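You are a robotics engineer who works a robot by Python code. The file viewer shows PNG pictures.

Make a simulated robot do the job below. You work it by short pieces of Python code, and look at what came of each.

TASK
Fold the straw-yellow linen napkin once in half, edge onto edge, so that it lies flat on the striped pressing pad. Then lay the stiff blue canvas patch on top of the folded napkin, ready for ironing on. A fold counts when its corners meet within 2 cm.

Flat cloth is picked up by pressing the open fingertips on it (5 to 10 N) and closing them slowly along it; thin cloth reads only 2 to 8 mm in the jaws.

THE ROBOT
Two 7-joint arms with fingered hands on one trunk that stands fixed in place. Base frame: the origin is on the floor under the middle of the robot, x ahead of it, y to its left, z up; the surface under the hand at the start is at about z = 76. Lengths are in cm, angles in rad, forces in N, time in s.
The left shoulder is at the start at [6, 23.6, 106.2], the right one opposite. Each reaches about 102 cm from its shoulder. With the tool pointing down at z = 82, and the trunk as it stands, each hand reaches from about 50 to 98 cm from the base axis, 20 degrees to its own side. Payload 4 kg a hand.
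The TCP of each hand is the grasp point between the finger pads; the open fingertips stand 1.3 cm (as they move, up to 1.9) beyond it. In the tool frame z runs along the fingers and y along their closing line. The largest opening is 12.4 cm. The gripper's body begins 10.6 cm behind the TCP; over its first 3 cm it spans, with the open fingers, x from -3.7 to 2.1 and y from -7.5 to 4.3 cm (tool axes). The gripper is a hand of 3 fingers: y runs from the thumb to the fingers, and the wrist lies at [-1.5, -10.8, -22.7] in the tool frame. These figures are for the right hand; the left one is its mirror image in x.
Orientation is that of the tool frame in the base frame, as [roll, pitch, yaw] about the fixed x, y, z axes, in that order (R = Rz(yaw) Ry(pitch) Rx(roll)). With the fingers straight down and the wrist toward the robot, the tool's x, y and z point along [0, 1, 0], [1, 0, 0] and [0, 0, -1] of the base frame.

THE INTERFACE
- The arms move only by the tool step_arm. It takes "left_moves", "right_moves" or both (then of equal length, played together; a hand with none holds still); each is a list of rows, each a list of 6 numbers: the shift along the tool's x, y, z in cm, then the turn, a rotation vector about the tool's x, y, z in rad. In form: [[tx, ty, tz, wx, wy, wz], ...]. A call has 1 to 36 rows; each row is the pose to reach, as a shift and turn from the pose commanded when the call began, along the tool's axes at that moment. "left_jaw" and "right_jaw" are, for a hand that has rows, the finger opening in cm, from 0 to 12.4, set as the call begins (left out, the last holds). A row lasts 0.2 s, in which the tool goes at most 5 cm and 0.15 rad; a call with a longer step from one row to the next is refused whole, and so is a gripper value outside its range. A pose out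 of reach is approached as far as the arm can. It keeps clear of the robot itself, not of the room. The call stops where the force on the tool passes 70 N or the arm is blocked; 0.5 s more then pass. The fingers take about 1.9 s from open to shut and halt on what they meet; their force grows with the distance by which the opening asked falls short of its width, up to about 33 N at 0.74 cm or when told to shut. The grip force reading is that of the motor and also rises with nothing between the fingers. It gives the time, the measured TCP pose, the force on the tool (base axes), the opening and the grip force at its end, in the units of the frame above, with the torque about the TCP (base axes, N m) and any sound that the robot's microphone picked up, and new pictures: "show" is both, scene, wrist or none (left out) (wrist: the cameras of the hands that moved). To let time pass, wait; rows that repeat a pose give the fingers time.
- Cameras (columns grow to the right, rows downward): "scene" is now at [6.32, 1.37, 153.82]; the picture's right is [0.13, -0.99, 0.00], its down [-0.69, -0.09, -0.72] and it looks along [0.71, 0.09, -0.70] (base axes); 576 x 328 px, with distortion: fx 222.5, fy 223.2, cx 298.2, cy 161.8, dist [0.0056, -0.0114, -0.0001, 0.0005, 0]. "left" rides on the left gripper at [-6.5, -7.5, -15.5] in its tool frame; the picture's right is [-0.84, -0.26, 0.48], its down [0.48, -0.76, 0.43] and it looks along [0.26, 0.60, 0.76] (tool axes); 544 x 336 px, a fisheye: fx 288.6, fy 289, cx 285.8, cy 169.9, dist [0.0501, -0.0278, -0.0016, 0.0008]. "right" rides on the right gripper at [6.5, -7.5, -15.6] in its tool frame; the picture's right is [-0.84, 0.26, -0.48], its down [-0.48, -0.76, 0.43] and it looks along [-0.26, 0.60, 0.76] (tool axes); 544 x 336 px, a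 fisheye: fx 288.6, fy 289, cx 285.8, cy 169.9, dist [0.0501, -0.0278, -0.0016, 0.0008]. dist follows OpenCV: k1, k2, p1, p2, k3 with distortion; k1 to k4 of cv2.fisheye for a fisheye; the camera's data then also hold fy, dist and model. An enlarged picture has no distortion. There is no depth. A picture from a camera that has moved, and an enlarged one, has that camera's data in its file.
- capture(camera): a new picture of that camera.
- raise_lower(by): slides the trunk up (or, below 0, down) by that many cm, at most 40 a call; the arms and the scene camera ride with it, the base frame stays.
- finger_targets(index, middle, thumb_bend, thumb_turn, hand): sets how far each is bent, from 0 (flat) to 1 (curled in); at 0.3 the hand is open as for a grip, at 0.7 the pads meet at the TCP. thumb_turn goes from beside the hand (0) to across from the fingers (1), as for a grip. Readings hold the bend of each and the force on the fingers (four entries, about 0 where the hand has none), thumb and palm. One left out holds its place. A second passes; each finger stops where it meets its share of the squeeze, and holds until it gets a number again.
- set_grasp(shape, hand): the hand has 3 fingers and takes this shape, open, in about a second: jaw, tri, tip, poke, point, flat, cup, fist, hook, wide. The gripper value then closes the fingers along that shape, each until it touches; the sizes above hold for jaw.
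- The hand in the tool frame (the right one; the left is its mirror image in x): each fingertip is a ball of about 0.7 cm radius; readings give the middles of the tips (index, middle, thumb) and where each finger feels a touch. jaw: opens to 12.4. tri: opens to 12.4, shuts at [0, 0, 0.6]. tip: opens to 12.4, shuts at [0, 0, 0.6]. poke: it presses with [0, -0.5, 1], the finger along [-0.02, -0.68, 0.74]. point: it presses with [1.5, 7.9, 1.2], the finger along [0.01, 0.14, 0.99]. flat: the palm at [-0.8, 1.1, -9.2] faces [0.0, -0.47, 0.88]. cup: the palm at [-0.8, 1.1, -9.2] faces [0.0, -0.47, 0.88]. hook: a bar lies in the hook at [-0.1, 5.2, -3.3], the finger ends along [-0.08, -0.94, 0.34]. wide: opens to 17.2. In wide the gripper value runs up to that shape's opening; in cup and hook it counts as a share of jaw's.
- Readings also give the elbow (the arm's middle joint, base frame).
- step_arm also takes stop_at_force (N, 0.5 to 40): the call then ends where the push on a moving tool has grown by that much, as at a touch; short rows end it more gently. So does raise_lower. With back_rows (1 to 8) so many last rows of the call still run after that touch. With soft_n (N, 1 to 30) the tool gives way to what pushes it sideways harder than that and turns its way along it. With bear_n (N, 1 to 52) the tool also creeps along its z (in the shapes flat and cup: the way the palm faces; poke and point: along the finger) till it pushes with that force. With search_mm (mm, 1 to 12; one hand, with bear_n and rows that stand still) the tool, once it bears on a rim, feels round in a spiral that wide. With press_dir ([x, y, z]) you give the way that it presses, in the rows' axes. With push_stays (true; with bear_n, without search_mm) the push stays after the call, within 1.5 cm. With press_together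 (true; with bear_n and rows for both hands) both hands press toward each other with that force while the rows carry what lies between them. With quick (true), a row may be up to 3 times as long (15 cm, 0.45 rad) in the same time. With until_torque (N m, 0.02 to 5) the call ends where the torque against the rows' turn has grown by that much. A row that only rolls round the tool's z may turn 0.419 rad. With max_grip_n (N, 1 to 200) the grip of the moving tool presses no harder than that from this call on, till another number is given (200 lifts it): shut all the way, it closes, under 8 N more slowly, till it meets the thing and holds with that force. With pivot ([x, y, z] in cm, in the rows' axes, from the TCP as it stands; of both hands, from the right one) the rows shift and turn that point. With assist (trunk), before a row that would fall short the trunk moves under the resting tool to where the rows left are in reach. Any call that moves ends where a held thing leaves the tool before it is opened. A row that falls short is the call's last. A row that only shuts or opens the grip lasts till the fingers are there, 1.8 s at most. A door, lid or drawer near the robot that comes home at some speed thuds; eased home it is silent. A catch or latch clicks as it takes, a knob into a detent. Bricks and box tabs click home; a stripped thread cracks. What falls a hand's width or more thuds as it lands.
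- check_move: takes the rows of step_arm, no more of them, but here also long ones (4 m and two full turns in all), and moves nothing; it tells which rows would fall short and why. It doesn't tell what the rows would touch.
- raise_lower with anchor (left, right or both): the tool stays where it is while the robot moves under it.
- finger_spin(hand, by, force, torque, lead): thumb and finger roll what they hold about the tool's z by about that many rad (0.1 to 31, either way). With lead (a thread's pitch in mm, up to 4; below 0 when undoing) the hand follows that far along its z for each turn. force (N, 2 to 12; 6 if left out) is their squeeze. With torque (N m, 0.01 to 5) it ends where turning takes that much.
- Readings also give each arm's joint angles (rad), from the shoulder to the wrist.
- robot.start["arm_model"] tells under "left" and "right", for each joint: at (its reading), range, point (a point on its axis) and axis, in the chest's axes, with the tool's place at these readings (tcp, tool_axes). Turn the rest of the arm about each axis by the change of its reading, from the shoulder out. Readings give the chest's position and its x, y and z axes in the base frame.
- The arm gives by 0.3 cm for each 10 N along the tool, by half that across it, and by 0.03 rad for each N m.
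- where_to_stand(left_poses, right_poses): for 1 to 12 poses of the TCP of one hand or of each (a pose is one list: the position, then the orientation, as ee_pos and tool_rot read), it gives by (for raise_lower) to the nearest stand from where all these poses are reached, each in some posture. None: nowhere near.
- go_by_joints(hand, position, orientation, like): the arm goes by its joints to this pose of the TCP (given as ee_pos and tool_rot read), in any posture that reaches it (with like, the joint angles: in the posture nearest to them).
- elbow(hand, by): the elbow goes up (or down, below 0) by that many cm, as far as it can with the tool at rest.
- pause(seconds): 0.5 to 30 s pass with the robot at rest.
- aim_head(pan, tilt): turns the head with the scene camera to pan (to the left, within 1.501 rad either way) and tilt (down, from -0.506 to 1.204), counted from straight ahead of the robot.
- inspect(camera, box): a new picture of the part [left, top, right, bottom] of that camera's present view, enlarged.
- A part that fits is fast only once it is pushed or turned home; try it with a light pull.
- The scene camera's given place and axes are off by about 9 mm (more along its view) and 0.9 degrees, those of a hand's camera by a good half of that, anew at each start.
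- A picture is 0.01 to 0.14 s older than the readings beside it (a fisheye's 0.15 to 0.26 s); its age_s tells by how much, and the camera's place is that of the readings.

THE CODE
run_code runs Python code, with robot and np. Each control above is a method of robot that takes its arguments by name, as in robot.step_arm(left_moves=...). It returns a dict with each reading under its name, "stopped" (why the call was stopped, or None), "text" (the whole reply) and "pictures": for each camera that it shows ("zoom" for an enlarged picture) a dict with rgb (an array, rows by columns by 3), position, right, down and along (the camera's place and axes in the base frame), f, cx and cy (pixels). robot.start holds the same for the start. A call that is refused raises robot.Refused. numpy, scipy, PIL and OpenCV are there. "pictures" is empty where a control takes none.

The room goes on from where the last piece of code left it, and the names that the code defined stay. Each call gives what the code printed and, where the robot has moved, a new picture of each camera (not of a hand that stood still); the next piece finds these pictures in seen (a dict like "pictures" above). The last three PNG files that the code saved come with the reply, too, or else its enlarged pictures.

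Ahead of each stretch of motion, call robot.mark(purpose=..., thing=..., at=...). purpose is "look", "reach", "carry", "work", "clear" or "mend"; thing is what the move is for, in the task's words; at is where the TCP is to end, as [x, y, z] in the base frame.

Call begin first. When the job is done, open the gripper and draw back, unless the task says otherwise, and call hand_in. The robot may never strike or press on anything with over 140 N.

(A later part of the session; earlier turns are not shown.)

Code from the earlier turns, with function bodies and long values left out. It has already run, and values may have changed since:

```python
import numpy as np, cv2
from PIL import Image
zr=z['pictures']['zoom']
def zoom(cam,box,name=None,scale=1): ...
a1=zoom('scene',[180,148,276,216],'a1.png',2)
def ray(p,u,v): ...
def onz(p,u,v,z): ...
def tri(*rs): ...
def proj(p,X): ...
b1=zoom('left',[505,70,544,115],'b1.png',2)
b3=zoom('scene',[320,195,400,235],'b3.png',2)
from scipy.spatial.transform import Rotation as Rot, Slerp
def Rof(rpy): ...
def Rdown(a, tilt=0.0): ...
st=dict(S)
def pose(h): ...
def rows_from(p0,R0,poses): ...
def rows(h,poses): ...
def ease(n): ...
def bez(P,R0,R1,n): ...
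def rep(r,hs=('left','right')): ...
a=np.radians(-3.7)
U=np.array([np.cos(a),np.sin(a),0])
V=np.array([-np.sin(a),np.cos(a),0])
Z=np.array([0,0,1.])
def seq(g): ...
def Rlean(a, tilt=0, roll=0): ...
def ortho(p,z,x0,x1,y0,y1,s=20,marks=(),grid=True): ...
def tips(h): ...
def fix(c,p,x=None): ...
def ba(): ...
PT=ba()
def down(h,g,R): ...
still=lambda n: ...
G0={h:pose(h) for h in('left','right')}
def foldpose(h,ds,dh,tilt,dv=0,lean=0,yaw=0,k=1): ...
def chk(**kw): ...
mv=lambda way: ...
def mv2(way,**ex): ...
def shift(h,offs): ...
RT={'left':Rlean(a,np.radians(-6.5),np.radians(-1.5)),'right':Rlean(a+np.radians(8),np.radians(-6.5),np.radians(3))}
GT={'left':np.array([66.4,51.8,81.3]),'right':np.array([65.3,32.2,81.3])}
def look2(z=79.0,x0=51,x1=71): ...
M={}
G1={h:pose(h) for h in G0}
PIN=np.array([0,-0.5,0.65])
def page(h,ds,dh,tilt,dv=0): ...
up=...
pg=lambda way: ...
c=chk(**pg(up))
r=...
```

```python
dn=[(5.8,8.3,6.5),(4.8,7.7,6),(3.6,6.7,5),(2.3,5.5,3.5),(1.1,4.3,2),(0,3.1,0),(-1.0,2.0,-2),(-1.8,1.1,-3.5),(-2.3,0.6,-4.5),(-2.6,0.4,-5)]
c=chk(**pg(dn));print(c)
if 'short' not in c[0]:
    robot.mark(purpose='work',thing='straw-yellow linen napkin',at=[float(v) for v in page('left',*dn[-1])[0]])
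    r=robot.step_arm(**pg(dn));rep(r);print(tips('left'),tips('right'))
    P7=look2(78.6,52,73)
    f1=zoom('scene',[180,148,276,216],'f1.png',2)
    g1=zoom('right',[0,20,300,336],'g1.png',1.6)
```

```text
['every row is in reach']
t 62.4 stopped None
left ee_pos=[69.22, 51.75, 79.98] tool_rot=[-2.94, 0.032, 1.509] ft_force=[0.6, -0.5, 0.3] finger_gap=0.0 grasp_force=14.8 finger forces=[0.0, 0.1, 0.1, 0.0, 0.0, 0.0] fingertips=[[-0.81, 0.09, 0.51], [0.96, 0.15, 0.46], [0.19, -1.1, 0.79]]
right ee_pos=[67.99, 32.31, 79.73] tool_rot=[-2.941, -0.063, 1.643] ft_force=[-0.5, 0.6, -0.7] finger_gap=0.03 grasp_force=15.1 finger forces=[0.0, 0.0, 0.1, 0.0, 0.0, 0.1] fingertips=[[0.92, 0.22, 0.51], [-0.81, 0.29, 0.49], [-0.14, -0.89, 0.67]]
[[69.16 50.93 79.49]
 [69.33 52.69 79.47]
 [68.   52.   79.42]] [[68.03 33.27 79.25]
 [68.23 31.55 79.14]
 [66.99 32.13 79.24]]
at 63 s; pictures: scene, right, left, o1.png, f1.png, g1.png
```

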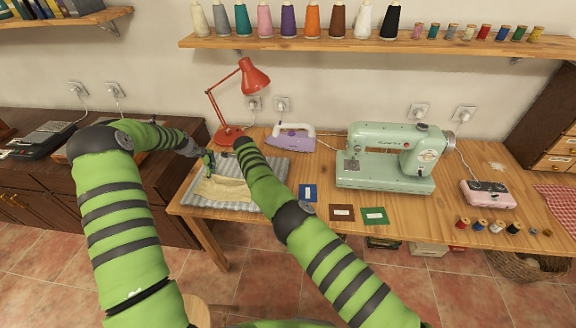

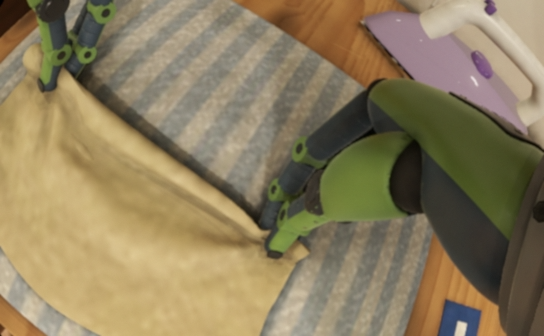

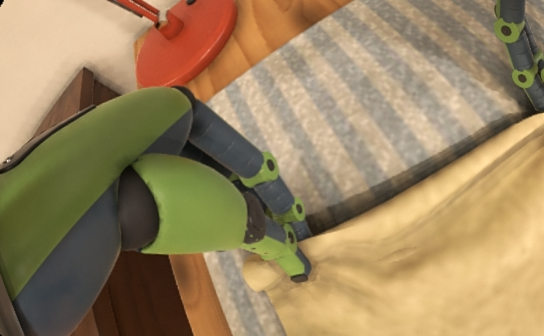

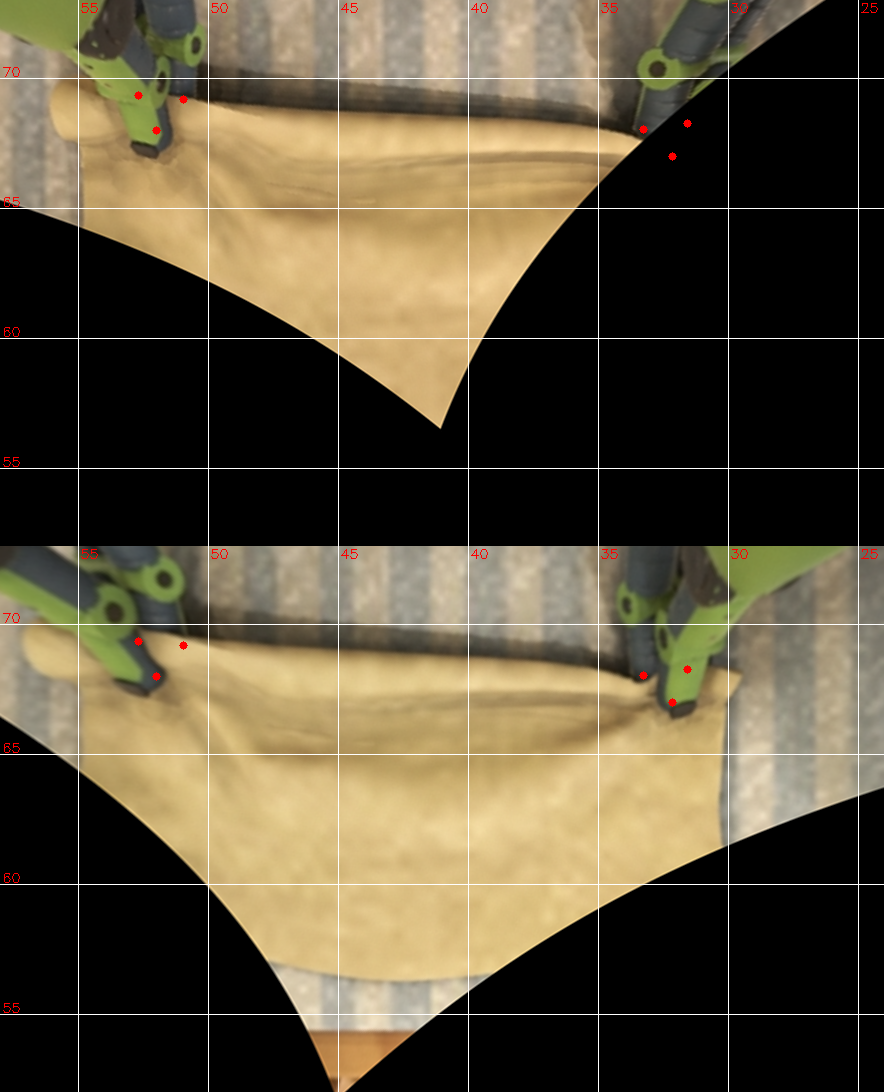

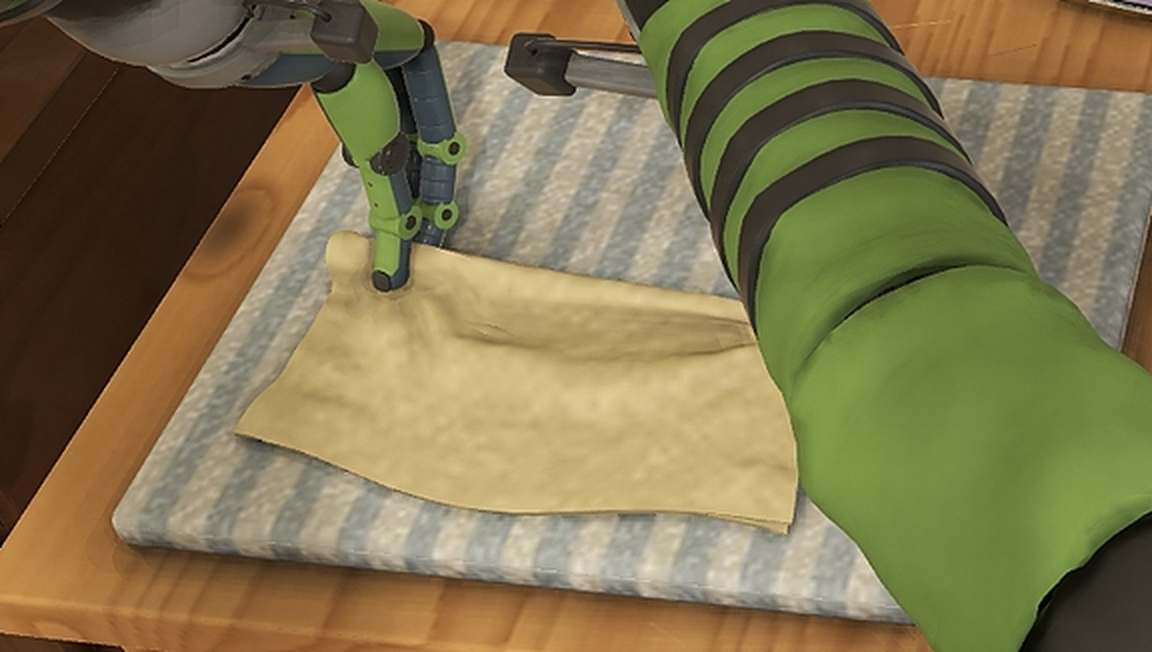

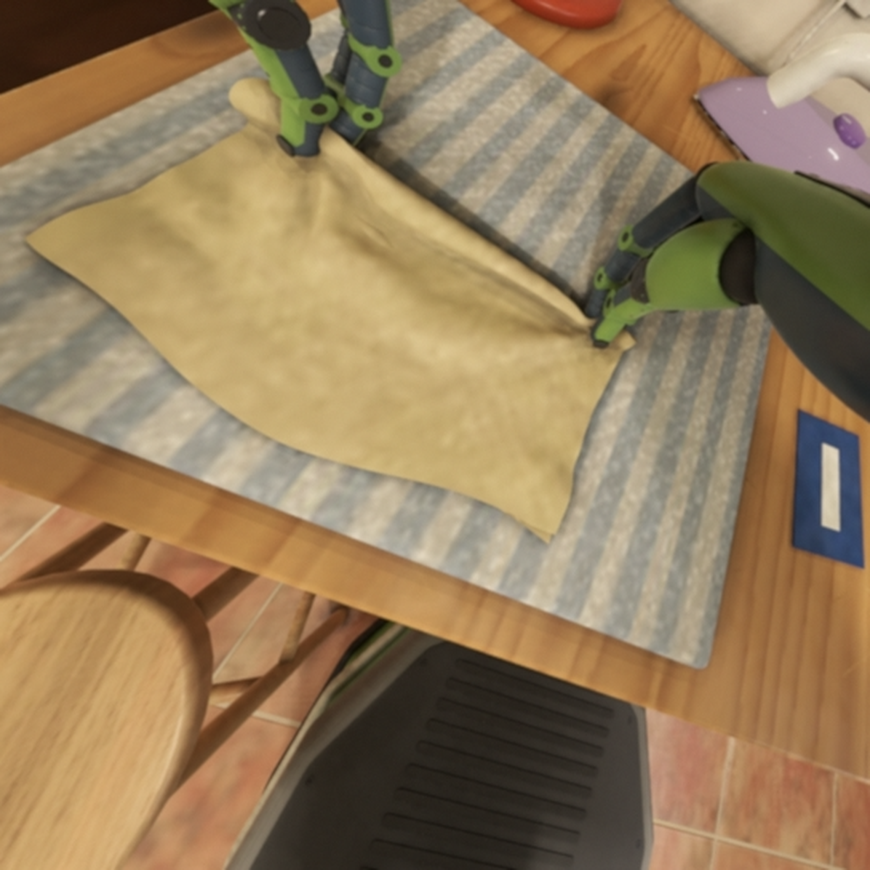

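```python
k1=zoom('scene',[190,186,222,206],'k1.png',1.6)
k2=zoom('scene',[236,194,268,214],'k2.png',1.6)
k3=zoom('right',[0,60,60,180],'k3.png',1.4)
```

```text
at 63 s; pictures: k1.png, k2.png, k3.png
```

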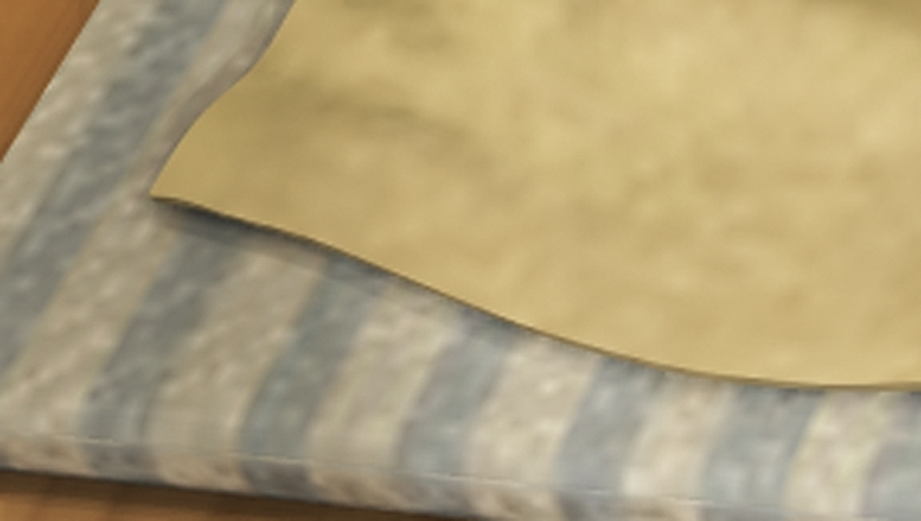

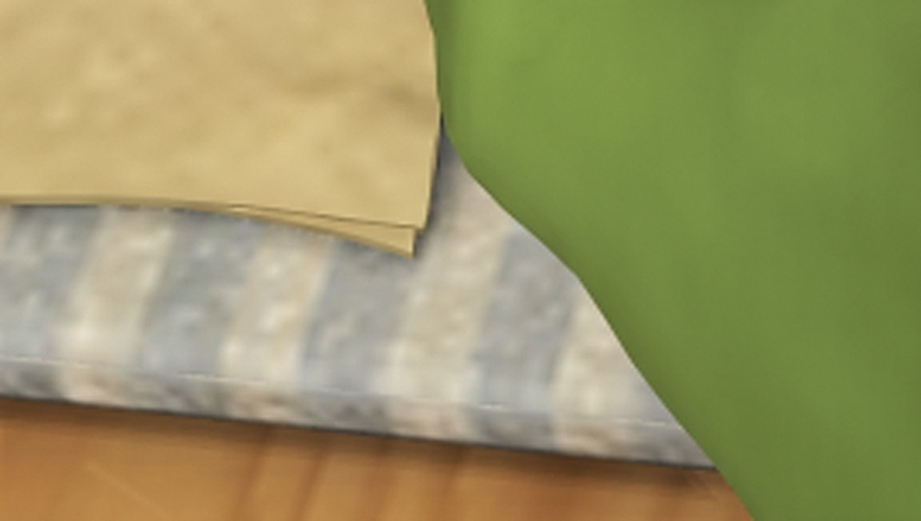

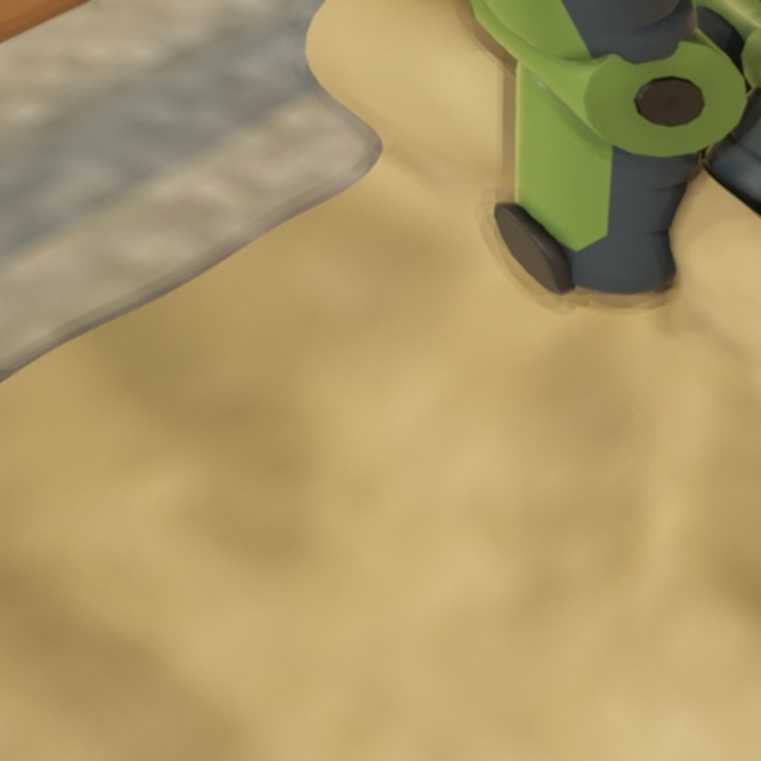

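```python
robot.mark(purpose='clear',thing='straw-yellow linen napkin',at=[69.9,51.7,80.1])
M={}
for h in G0:
    p,R=pose(h);t=p+0.8*U;t[2]=80.1
    M[h+'_moves']=rows(h,bez([p,t],R,G1[h][1],4))
r=robot.step_arm(**M,left_jaw=3.2,right_jaw=3.2);rep(r);print(tips('left'),tips('right'))
P8=look2(78.8,54,75)
f1=zoom('scene',[180,148,276,216],'f1.png',2)
g1=zoom('right',[0,20,300,336],'g1.png',1.6)
```

```text
t 64.5 stopped None
left ee_pos=[69.94, 51.74, 80.03] tool_rot=[-3.024, 0.025, 1.506] ft_force=[1.4, 0.8, -1.2] finger_gap=3.24 grasp_force=0.1 finger forces=[0.0, 0.0, 0.0, 0.0, 0.0, 0.0] fingertips=[[-0.81, 2.24, 0.58], [0.92, 2.27, 0.44], [-0.05, -2.44, 0.75]]
right ee_pos=[69.02, 32.37, 80.35] tool_rot=[-3.032, -0.045, 1.653] ft_force=[1.0, 0.3, 0.9] finger_gap=3.11 grasp_force=0.0 finger forces=[0.0, 0.1, 0.0, 0.0, 0.0, 0.1] fingertips=[[0.85, 2.23, 0.48], [-0.85, 2.32, 0.52], [-0.03, -2.3, 0.76]]
[[72.04 50.77 79.21]
 [72.2  52.5  79.3 ]
 [67.43 51.84 79.57]] [[71.1  33.43 79.67]
 [71.33 31.74 79.54]
 [66.66 32.17 79.85]]
at 65 s; pictures: scene, right, left, o1.png, f1.png, g1.png
```

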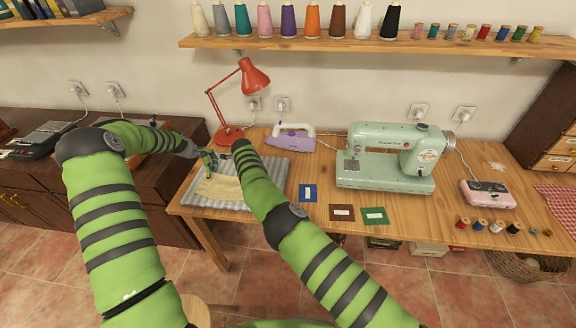

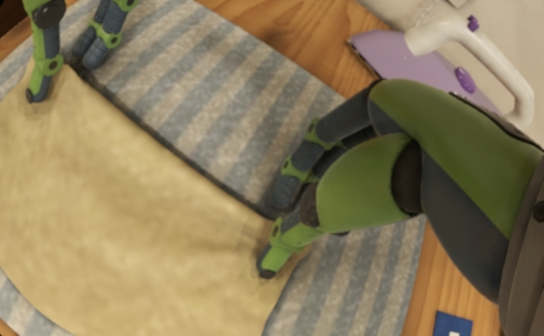

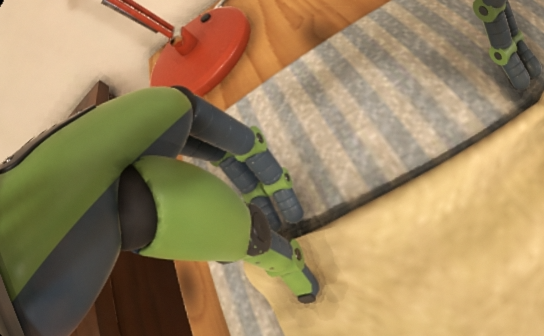

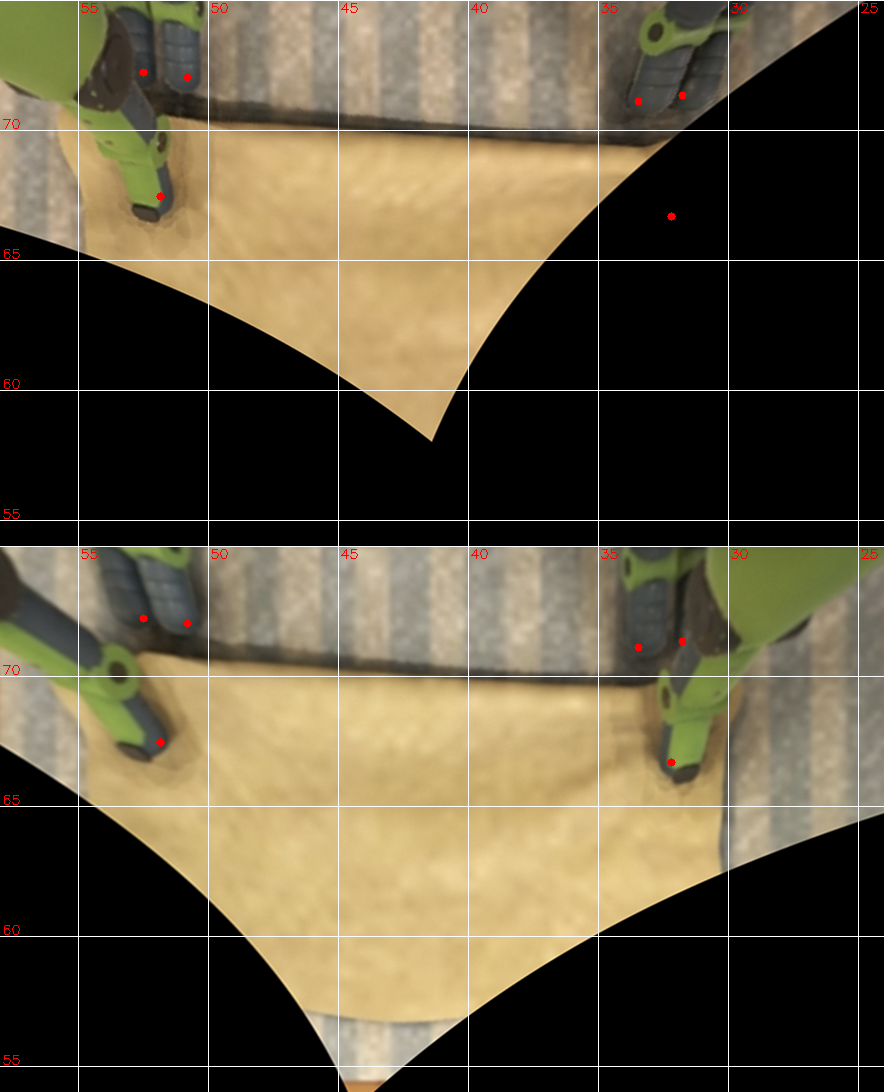

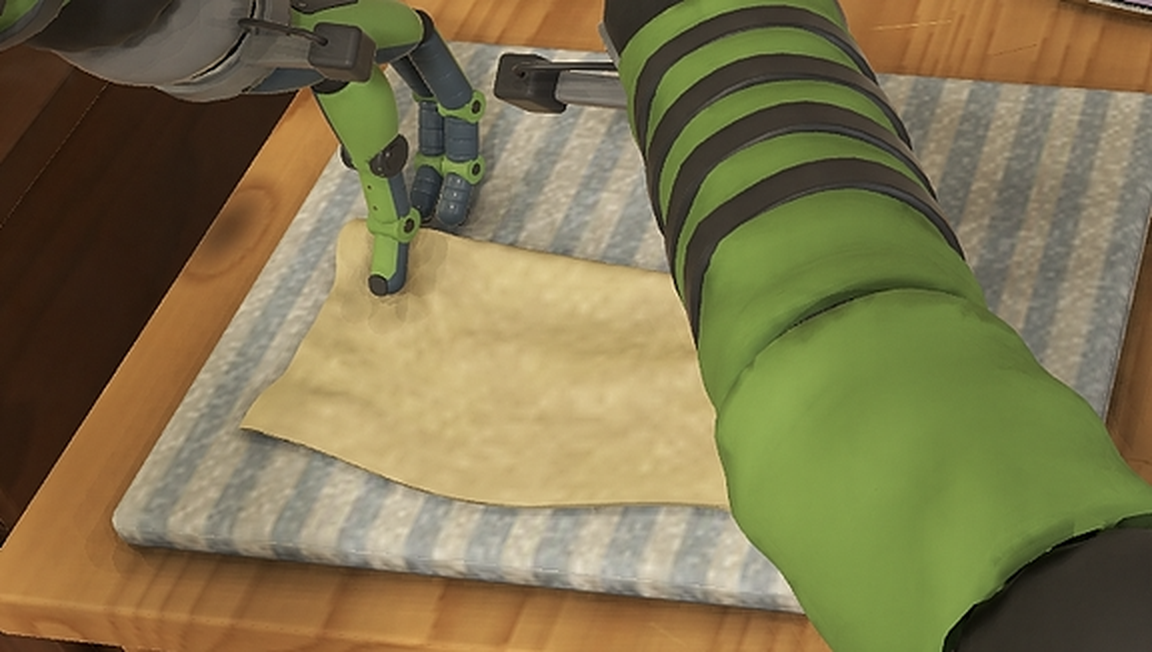

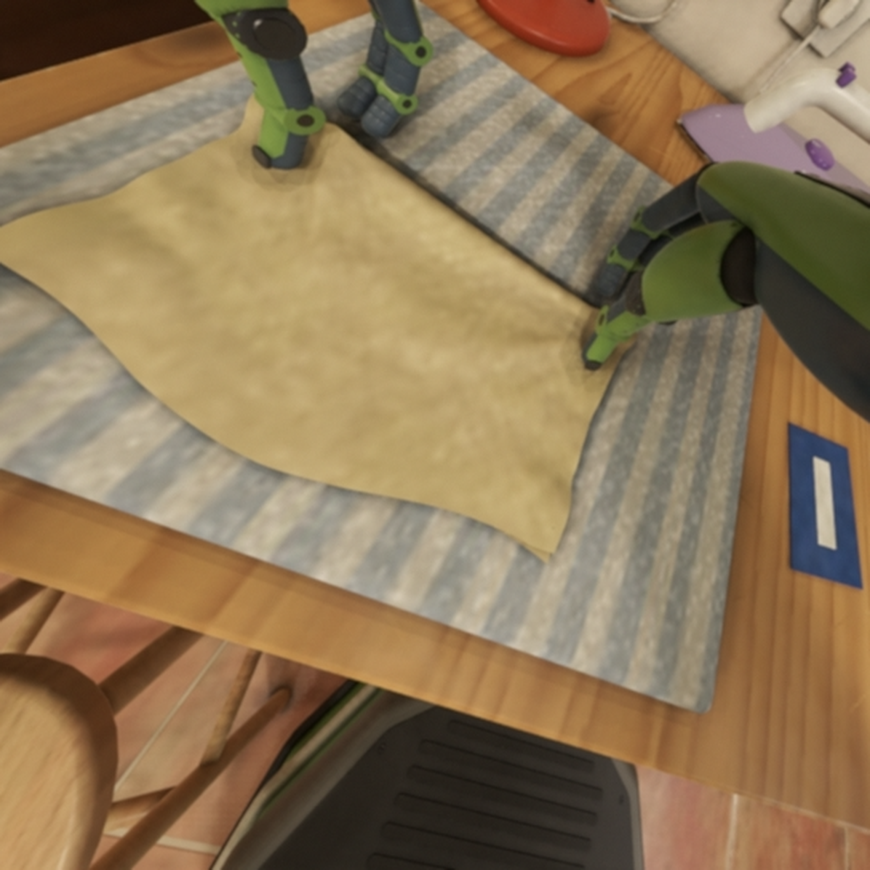

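```python
k1=zoom('scene',[190,170,230,206],'k1.png',1.8)
gs=fix('scene',f1);gr_=fix('right',g1)
print('TL',tri(ray(gs,240/2,428/2),ray(gr_,-6/1.6,245/1.6)),onz(gs,240/2,428/2,78.5))
print('TR',onz(gr_,553/1.6,556/1.6,78.5),'BR',onz(gr_,548/1.6,562/1.6,78.2))
print('foldL',onz(gs,350/2,221/2,79.2), 'pad NL',onz(gs,112/2,520/2,77.7), onz(fix('scene',a1),112/2,540/2,77.7),'table corner',onz(gs,0,634/2,75.6), onz(fix('scene',a1),0,634/2,75.6))
o=[ortho(gs,78.5,50,75,24,60,24),ortho(gr_,78.5,50,75,24,60,24)]
Image.fromarray(np.vstack(o)).save('o1.png')
```

```text
TL (array([59.2 , 55.7 , 77.74]), [0.01, 0.01]) [58.67 55.17 78.5 ]
TR [57.43 29.37 78.5 ] BR [57.08 29.37 78.2 ]
foldL [70.75 55.22 79.2 ] pad NL [53.8  58.95 77.7 ] [52.82 58.42 77.7 ] table corner [49.  62.3 75.6] [48.99 62.3  75.6 ]
at 65 s; pictures: k1.png, o1.png
```

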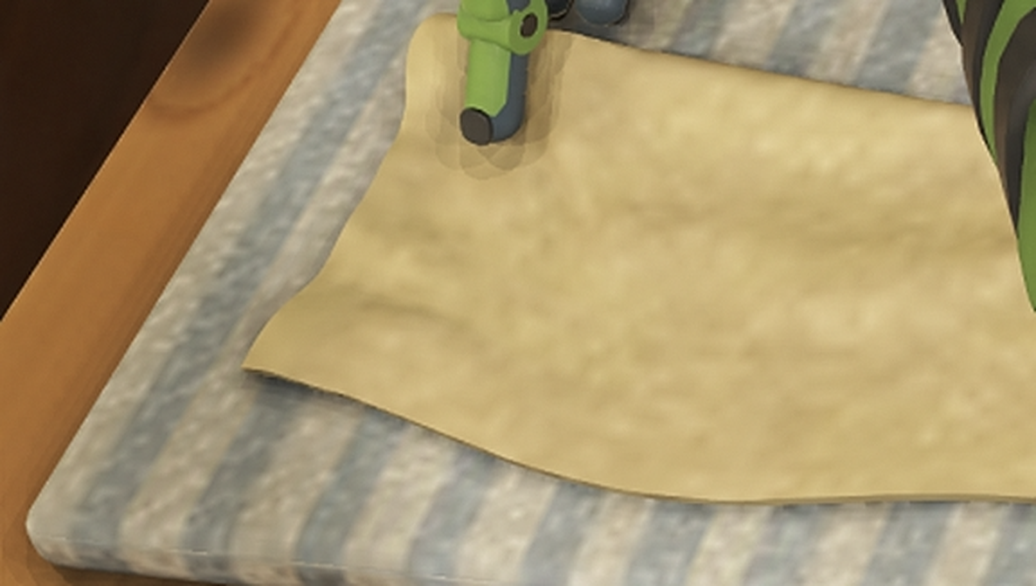

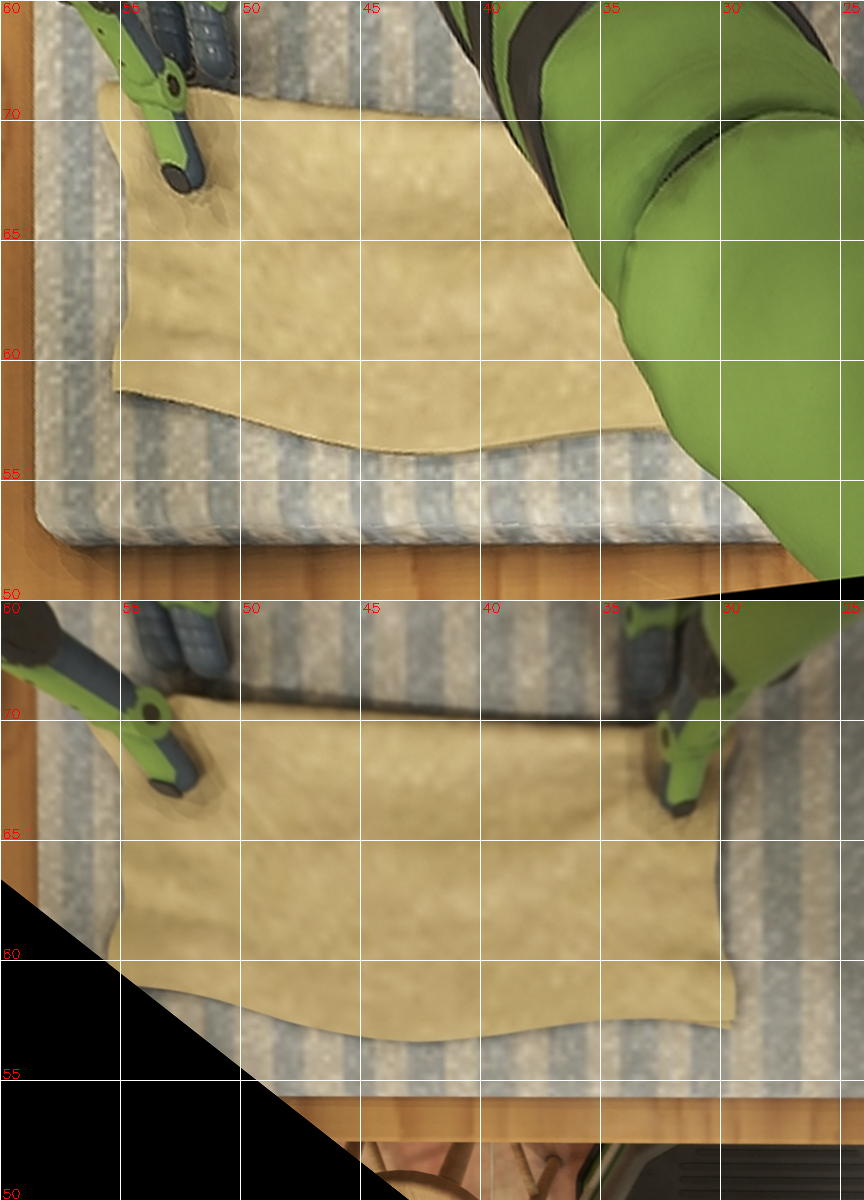

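```python
pc=np.mean([PT[k] for k in('pFL','pFR','pNL','pNR')],0); ax=(PT['pFL']+PT['pFR']-PT['pNL']-PT['pNR'])/2; pa=np.arctan2(ax[1],ax[0]);print(pc,np.degrees(pa),np.linalg.norm(ax))
q=fix('left',b1);x0=(PT['pFL']*2+PT['pNL'])/3;uv=proj(q,np.array([x0,x0-0.1*Z,x0+ax*0.01]))*2;e=uv[2]-uv[0];e/=np.linalg.norm(e);d=uv[1]-uv[0];print('px per mm of thickness',abs(d[0]*e[1]-d[1]*e[0]))
rad=np.radians
for hd,be in[(0,20),(15,20),(30,20),(15,30),(0,30)]:
    seq=[([63.7,6.3,80],Rdown(pa,rad(-5))),([63.7,6.3,77.3],Rdown(pa,rad(-5))),([47.3,7.3,77.3],Rdown(pa,rad(-5))),([43,7,82],Rdown(rad(hd/2),rad(30))),([42,7.3-5*np.sin(rad(hd)),77],Rdown(rad(hd),rad(90-be))),([47.3,7.3,76],Rdown(rad(hd),rad(90-be))),
      ([48,10,87],Rdown(rad(hd+10),rad(90-be))),([58,28,88],Rdown(rad(hd+50),rad(60))),([63.5,39,82.5],Rdown(rad(86+hd),rad(60))),([63.5,37,80.5],Rdown(rad(86+hd),rad(30)))]
    print(hd,be,[l[:330] for l in robot.check_move(right_moves=rows('right',seq))['text'].split('\n') if 'fingertips' not in l])
```

```text
[66.56  6.58 75.76] 6.453190264965256 9.976643626089102
px per mm of thickness 6.5824191244396335
0 20 ["right hand would fall short: row 5, 6, 7, 8 (row 5: the arm would meet the robot's body; short by 4.1 cm and 0.559 rad; another posture of the arm reaches the last pose; with assist the robot looks for a place from which the rows are in reach)"]
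15 20 ["right hand would fall short: row 5, 6, 7, 8 (row 5: the arm would meet the robot's body; short by 4.1 cm and 0.559 rad; another posture of the arm reaches the last pose; with assist the robot looks for a place from which the rows are in reach)"]
30 20 ["right hand would fall short: row 5, 6, 7, 9, 10 (row 5: the arm would meet the robot's body; short by 4.2 cm and 0.576 rad; no clear posture reaches the last pose from here; it does with the tool turned by [0.192, -0.401, -0.262] rad about the base axes; with assist the robot looks for a place from which the rows are in reach)"]
15 30 ["right hand would fall short: row 5, 6, 7 (row 5: the arm would meet the robot's body; short by 3.9 cm and 0.401 rad; another posture of the arm reaches the last pose; with assist the robot looks for a place from which the rows are in reach)"]
0 30 ["right hand would fall short: row 5, 6, 7, 8 (row 5: the arm would meet the robot's body; short by 3.9 cm and 0.401 rad; another posture of the arm reaches the last pose; with assist the robot looks for a place from which the rows are in reach)"]
at 65 s; pictures: scene
```

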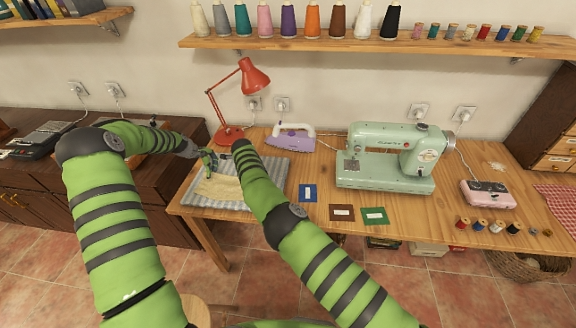

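```python
def txt(**kw): return [l.replace('right hand would fall short','R short').replace('left hand would fall short','L short').split('; with assist')[0][:260] for l in robot.check_move(**kw)['text'].split('\n') if 'fingertips' not in l]
for hd,be in[(30,30),(40,20),(45,25),(55,20),(60,25),(70,20)]:
    D=np.array([46.8,4.5,76]);u=np.array([np.cos(rad(hd)),np.sin(rad(hd)),0])
    seq=[([63.7,6.3,80],Rdown(pa,rad(-5))),([47.3,7.3,77.3],Rdown(pa,rad(-5))),([46,4,82],Rdown(rad(hd*.8),rad(10))),(D-3.5*u+3*Z,Rdown(rad(hd),rad(45))),(D-3.5*u+.5*Z,Rdown(rad(hd),rad(90-be))),(D,Rdown(rad(hd),rad(90-be))),
      ([48,8,87],Rdown(rad(hd),rad(90-be))),([56,28,88],Rdown(rad(hd),rad(60))),([61,39,82.5],Rdown(rad(hd-4),rad(60))),([60,38,80.5],Rdown(rad(hd-4),rad(30)))]
    print(hd,be,txt(right_moves=rows('right',seq)))
```

```text
30 30 ['R short: row 4, 5 (row 4: joint 4 at its end (1 is at the shoulder); short by 2.3 cm and 0.367 rad; another posture of the arm reaches the last pose']
40 20 ['R short: row 4, 5 (row 4: joint 4 at its end (1 is at the shoulder); short by 2.3 cm and 0.349 rad; another posture of the arm reaches the last pose']
45 25 ['R short: row 4 (row 4: joint 4 at its end (1 is at the shoulder); short by 1.9 cm and 0.314 rad; another posture of the arm reaches the last pose']
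55 20 ['every row is in reach']
60 25 ['every row is in reach']
70 20 ['every row is in reach']
at 65 s; pictures: scene
```

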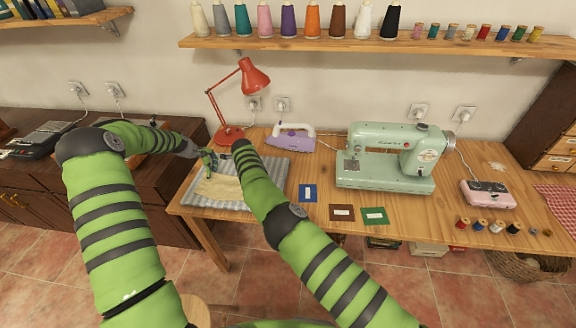

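```python
for uv in[(0,497),(100,514),(200,535)]: print('edge R',onz(fix('right',zr),*uv,75.6))
for uv in[(0,503),(600,560),(1152,612)]: print('edge S',onz(fix('scene',b3),uv[0]/2,uv[1]/2,75.6))
print('brown',onz(fix('scene',b3),121/2,165/2,75.8),onz(fix('scene',b3),135/2,407/2,75.8))
hv=lambda an:np.array([np.cos(an),np.sin(an),0])
Rp0=Rlean(pa,rad(-3.2),rad(-1))
tR=pc+1.1*hv(pa);tR[2]=79.6
tL=np.array([46,56,81.8]);RL=Rdown(rad(-3),rad(60))
n=14
pl,Ql=pose('left');pr,Qr=pose('right')
Lp=bez([pl,pl+9*Z,tL+np.array([6,0,12]),tL],Ql,RL,n)
Rp=bez([pr,pr+9*Z,tR+np.array([0,3,10]),tR],Qr,Rp0,n)
M=dict(left_moves=rows('left',Lp),right_moves=rows('right',Rp))
c=txt(**M);print(c)
if 'short' not in ' '.join(c):
    robot.mark(purpose='reach',thing='stiff blue canvas patch',at=[float(tR[0]),float(tR[1]),77.3])
    r=robot.step_arm(**M,right_jaw=4.0);rep(r);print(st['left_joint angles'],st['left_elbow'],st['right_joint angles'],st['right_elbow']);print(tips('right'))
    f1=zoom('scene',[180,148,276,216],'f1.png',2)
    pl_=seen['left'] if False else robot.capture(camera='left')['pictures']['left']
    u,v=proj(fix('left',pl_),np.array([58.7,55,78.3]))[0];print(u,v)
    k1=zoom('left',[int(u-40),int(v-40),int(u+60),int(min(336,v+30))],'k1.png',2)
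```

```text
edge R [50.85 12.31 75.6 ]
edge R [50.91  8.46 75.6 ]
edge R [50.84  4.07 75.6 ]
edge S [50.6   0.12 75.6 ]
edge S [ 50.87 -15.69  75.6 ]
edge S [ 51.12 -29.78  75.6 ]
brown [61.79 -2.73 75.8 ] [53.84 -3.37 75.8 ]
['every row is in reach']
t 68.2 stopped None
left ee_pos=[46.11, 55.9, 81.98] tool_rot=[2.089, -0.001, 1.519] ft_force=[0.2, 0.2, 0.2] finger_gap=3.25 grasp_force=0.0 finger forces=[0.0, 0.1, 0.1, 0.0, 0.0, 0.1] fingertips=[[-0.81, 2.24, 0.58], [0.92, 2.27, 0.44], [-0.05, -2.44, 0.75]]
right ee_pos=[67.6, 6.48, 79.31] tool_rot=[-3.077, 0.013, 1.686] ft_force=[-0.4, 0.2, -0.1] finger_gap=4.01 grasp_force=0.1 finger forces=[0.1, 0.0, 0.0, 0.0, 0.0, 0.0] fingertips=[[0.75, 2.7, 0.48], [-0.91, 2.69, 0.5], [-0.07, -2.77, 0.83]]
[2.262, 1.857, 1.51, 2.136, -0.262, 0.223, -1.916] [-15.08, 49.59, 84.26] [-0.955, 1.208, -0.764, 1.597, 0.726, 0.194, -0.182] [30.24, 0.44, 126.77]
[[70.16  7.52 78.65]
 [70.34  5.87 78.65]
 [64.81  6.08 78.66]]
342.92227626022236 244.5219996574585
at 68 s; pictures: scene, right, left, f1.png, k1.png
```

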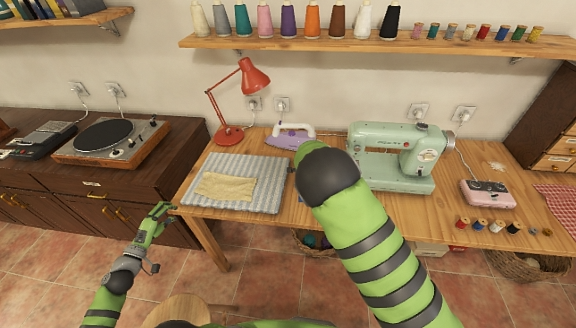

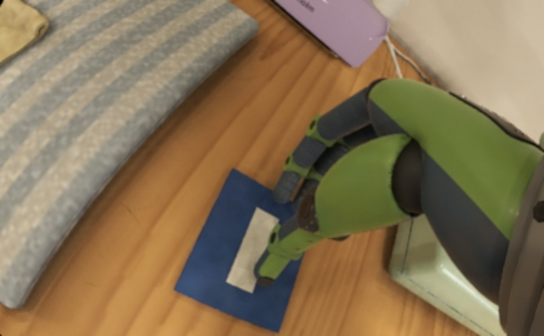

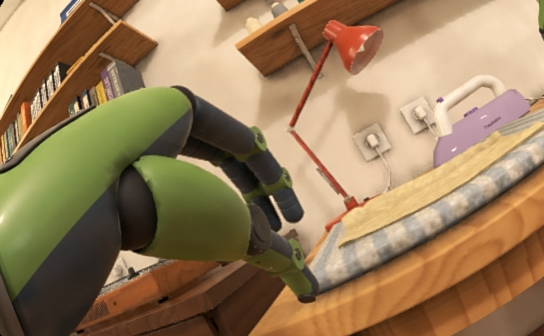

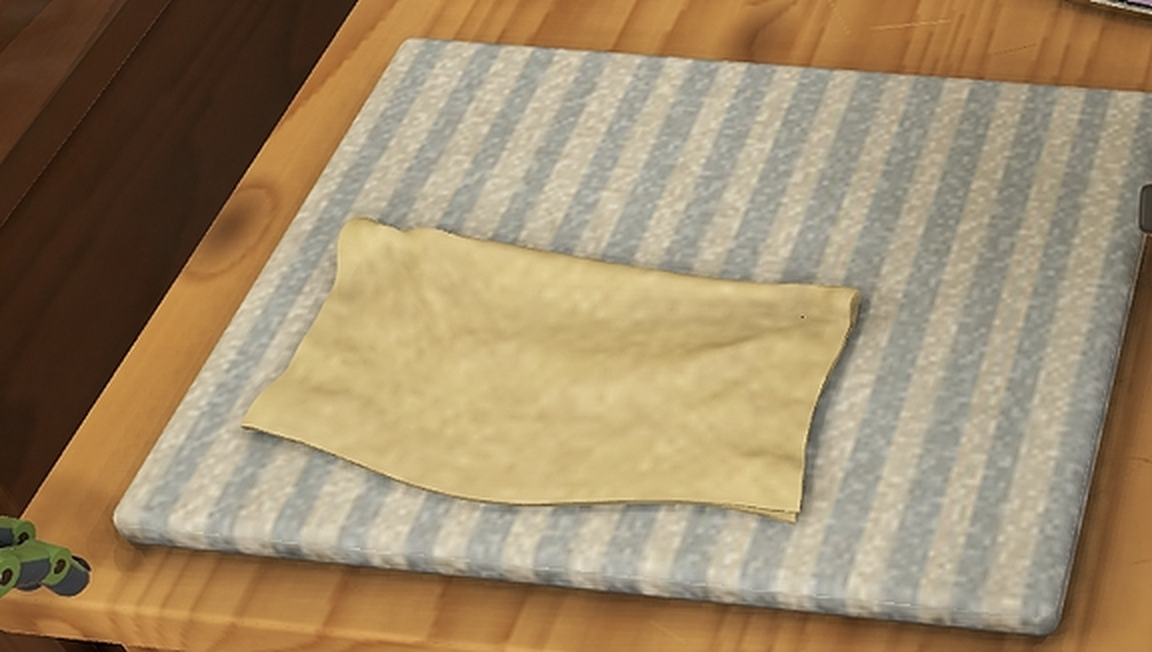

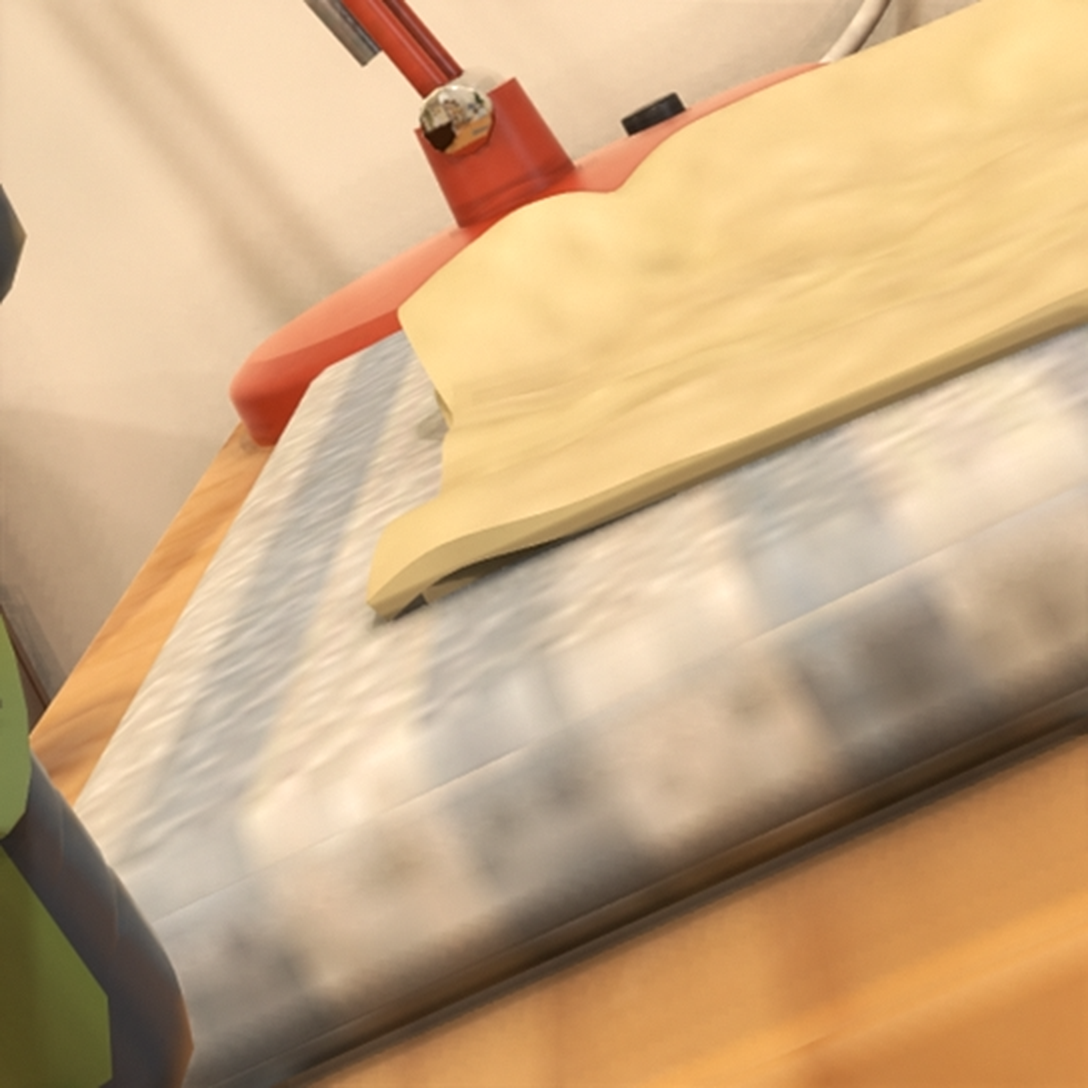

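```python
q=fix('left',k1);TLp,e=tri(ray(q,379/2,617/2),ray(fix('scene',f1),241/2,428/2));print('upper',TLp,e)
for dz in(-.1,0,.1): B=onz(q,427/2,602/2,TLp[2]+dz);print('lower',B,np.linalg.norm(B-TLp))
gs=fix('scene',f1);print('right pair',onz(gs,797/2,514/2,78.35),onz(gs,795/2,522/2,78.1))
m1=zoom('right',[160,155,330,336],'m1.png',1.6)
pr_=fix('right',seen['right'])
for uv in[(233,168),(175,289),(279,332)]:print(onz(pr_,*uv,75.8))
Image.fromarray(ortho(pr_,75.8,50,78,-6,22,28,list(tips('right')))).save('o1.png')
```

```text
upper [58.95 55.55 77.99] [0.07, 0.07]
lower [59.32 55.17 77.89] 0.539981216401416
lower [58.78 55.08 77.99] 0.5035095528170662
lower [58.25 54.99 78.09] 0.9062229967505187
right pair [57.14 29.21 78.35] [56.9  29.27 78.1 ]
[71.19 11.32 75.8 ]
[61.23 10.2  75.8 ]
[62.11  2.18 75.8 ]
at 68 s; pictures: m1.png, o1.png
```

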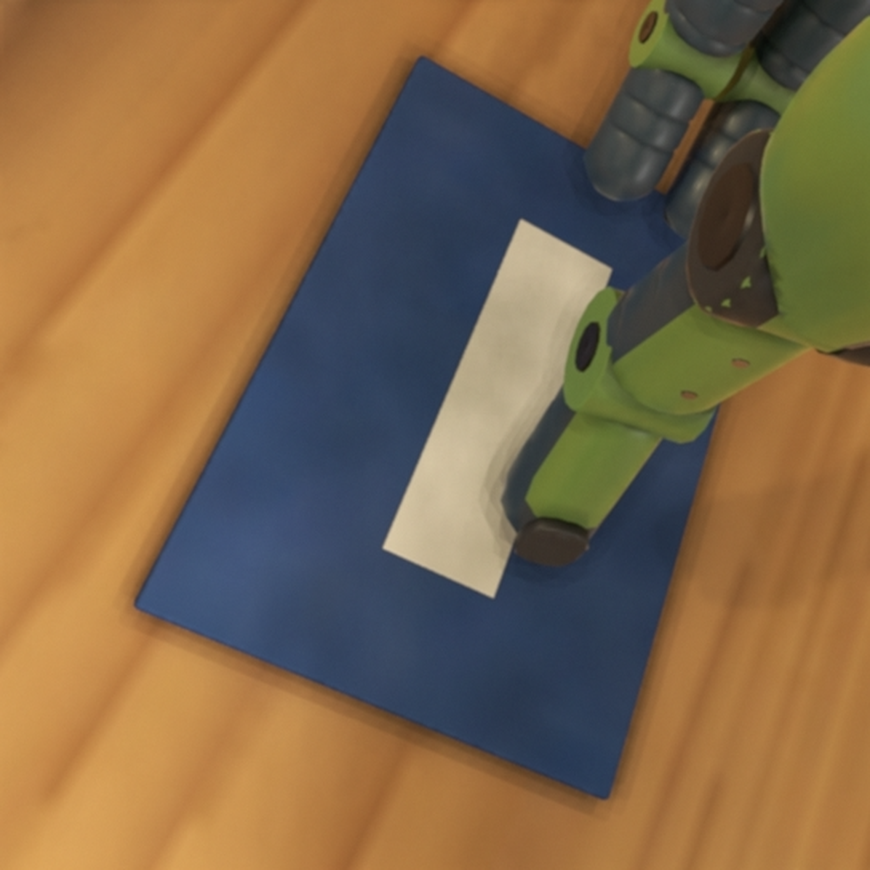

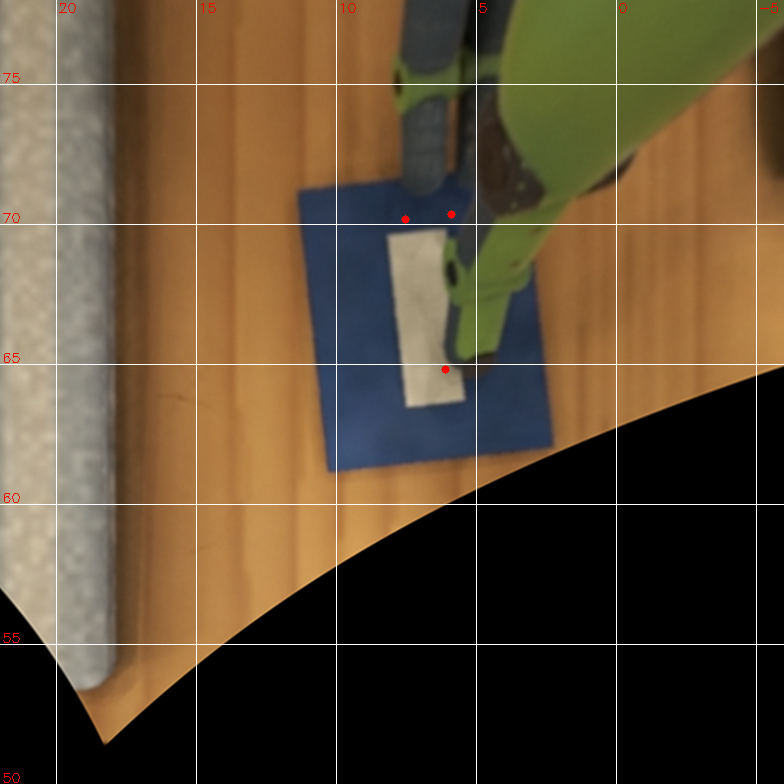

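```python
pc=np.array([66.65,6.75,75.8]);HD=rad(55)
p,R=pose('right');g=pc+1.0*hv(pa)
def slide_path(p,R,c0,c1,dyaw,n):
    out=[]
    for t in ease(n):
        Q=Rot.from_euler('z',dyaw*t).as_matrix();c=c0+(c1-c0)*t
        out.append((c+Q@(p-c0),Q@R))
    return out
c1=np.array([52.2,9.3,75.8])
sp=slide_path(np.array([g[0],g[1],77.25]),R,pc,c1,HD-pa,4)
D=c1-3.2*hv(HD)+2.0*hv(HD+np.pi/2);D[2]=76;u=hv(HD)
seq=[(np.array([g[0],g[1],77.25]),R)]+sp+[(sp[-1][0]+4*Z-2*u,Rdown(HD,rad(10))),(D-3.5*u+3*Z,Rdown(HD,rad(45))),(D-3.5*u+.5*Z,Rdown(HD,rad(70))),(D,Rdown(HD,rad(70))),
  ([50,12,86],Rdown(HD,rad(70))),([58,28,88],Rdown(rad(72),rad(62))),([62,39,82.5],Rdown(rad(87),rad(60))),([62,38,80.5],Rdown(rad(87),rad(30))),([60,30,90],Rdown(rad(70),rad(20)))]
c=txt(right_moves=rows('right',seq));print(c)
if 'short' not in ' '.join(c):
    robot.mark(purpose='reach',thing='stiff blue canvas patch',at=[float(g[0]),float(g[1]),77.3])
    r=robot.step_arm(right_moves=rows('right',[(np.array([g[0],g[1],z]),R) for z in(78.8,78.3,77.95,77.7,77.5,77.35,77.2,77.05,76.9,76.75,76.6)]),stop_at_force=3);rep(r,['right']);print(tips('right'))
```

```text
['every row is in reach']
t 70.4 stopped stopped in row 8 (right hand): the force on the tool changed by as much as was asked; the commanded pose now lies on the row's line, as far along as the tool got
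right ee_pos=[67.74, 6.69, 77.65] tool_rot=[-3.081, 0.014, 1.687] ft_force=[-0.2, -0.6, 2.3] finger_gap=4.01 grasp_force=0.1 finger forces=[1.7, 0.0, 0.1, 0.1, 0.0, 0.0] fingertips=[[0.75, 2.7, 0.48], [-0.91, 2.69, 0.5], [-0.07, -2.77, 0.83]]
[[70.3   7.74 77.  ]
 [70.48  6.08 77.  ]
 [64.95  6.28 76.99]]
at 70 s; pictures: scene, right
```

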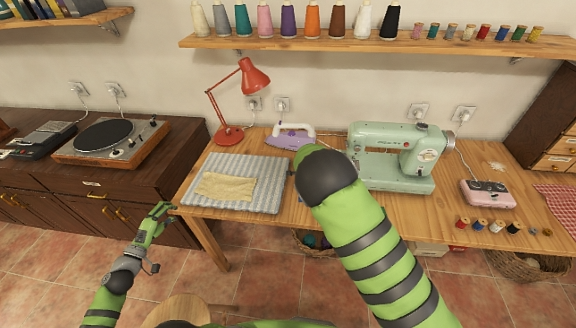

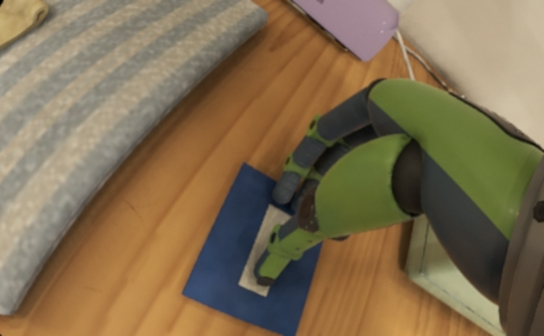

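```python
robot.mark(purpose='work',thing='stiff blue canvas patch',at=[52.8,10.1,77.6])
r=robot.step_arm(right_moves=still(3),bear_n=6);rep(r,['right'])
p,R=pose('right');SP=slide_path(p,R,pc,c1,HD-pa,20)
ff=r['right_finger forces']
if sum(ff)>2:
    r=robot.step_arm(right_moves=rows('right',SP[:13]),bear_n=6);rep(r,['right']);print(tips('right'),SP[12][0])
    pr_=fix('right',robot.capture(camera='right')['pictures']['right'])
    Image.fromarray(ortho(pr_,75.85,44,70,-6,22,28,list(tips('right')))).save('o1.png')
```

```text
t 71.4 stopped None
right ee_pos=[67.65, 6.78, 77.53] tool_rot=[-3.088, 0.011, 1.686] ft_force=[-0.2, 0.4, 5.1] finger_gap=4.03 grasp_force=0.1 finger forces=[4.8, 0.1, 0.0, 0.1, 0.0, 0.1] fingertips=[[0.75, 2.7, 0.48], [-0.91, 2.69, 0.5], [-0.07, -2.77, 0.83]]
t 74.7 stopped None
right ee_pos=[57.63, 9.28, 77.46] tool_rot=[-3.082, 0.01, 2.258] ft_force=[1.3, -0.3, 1.6] finger_gap=4.1 grasp_force=0.1 finger forces=[1.8, 0.0, 0.0, 0.0, 0.0, 0.0] fingertips=[[0.76, 2.69, 0.37], [-0.91, 2.69, 0.5], [-0.07, -2.77, 0.83]]
[[59.21 11.55 76.92]
 [60.26 10.26 76.81]
 [55.5   7.44 76.8 ]] [57.58  9.07 77.53]
at 75 s; pictures: scene, right, o1.png
```

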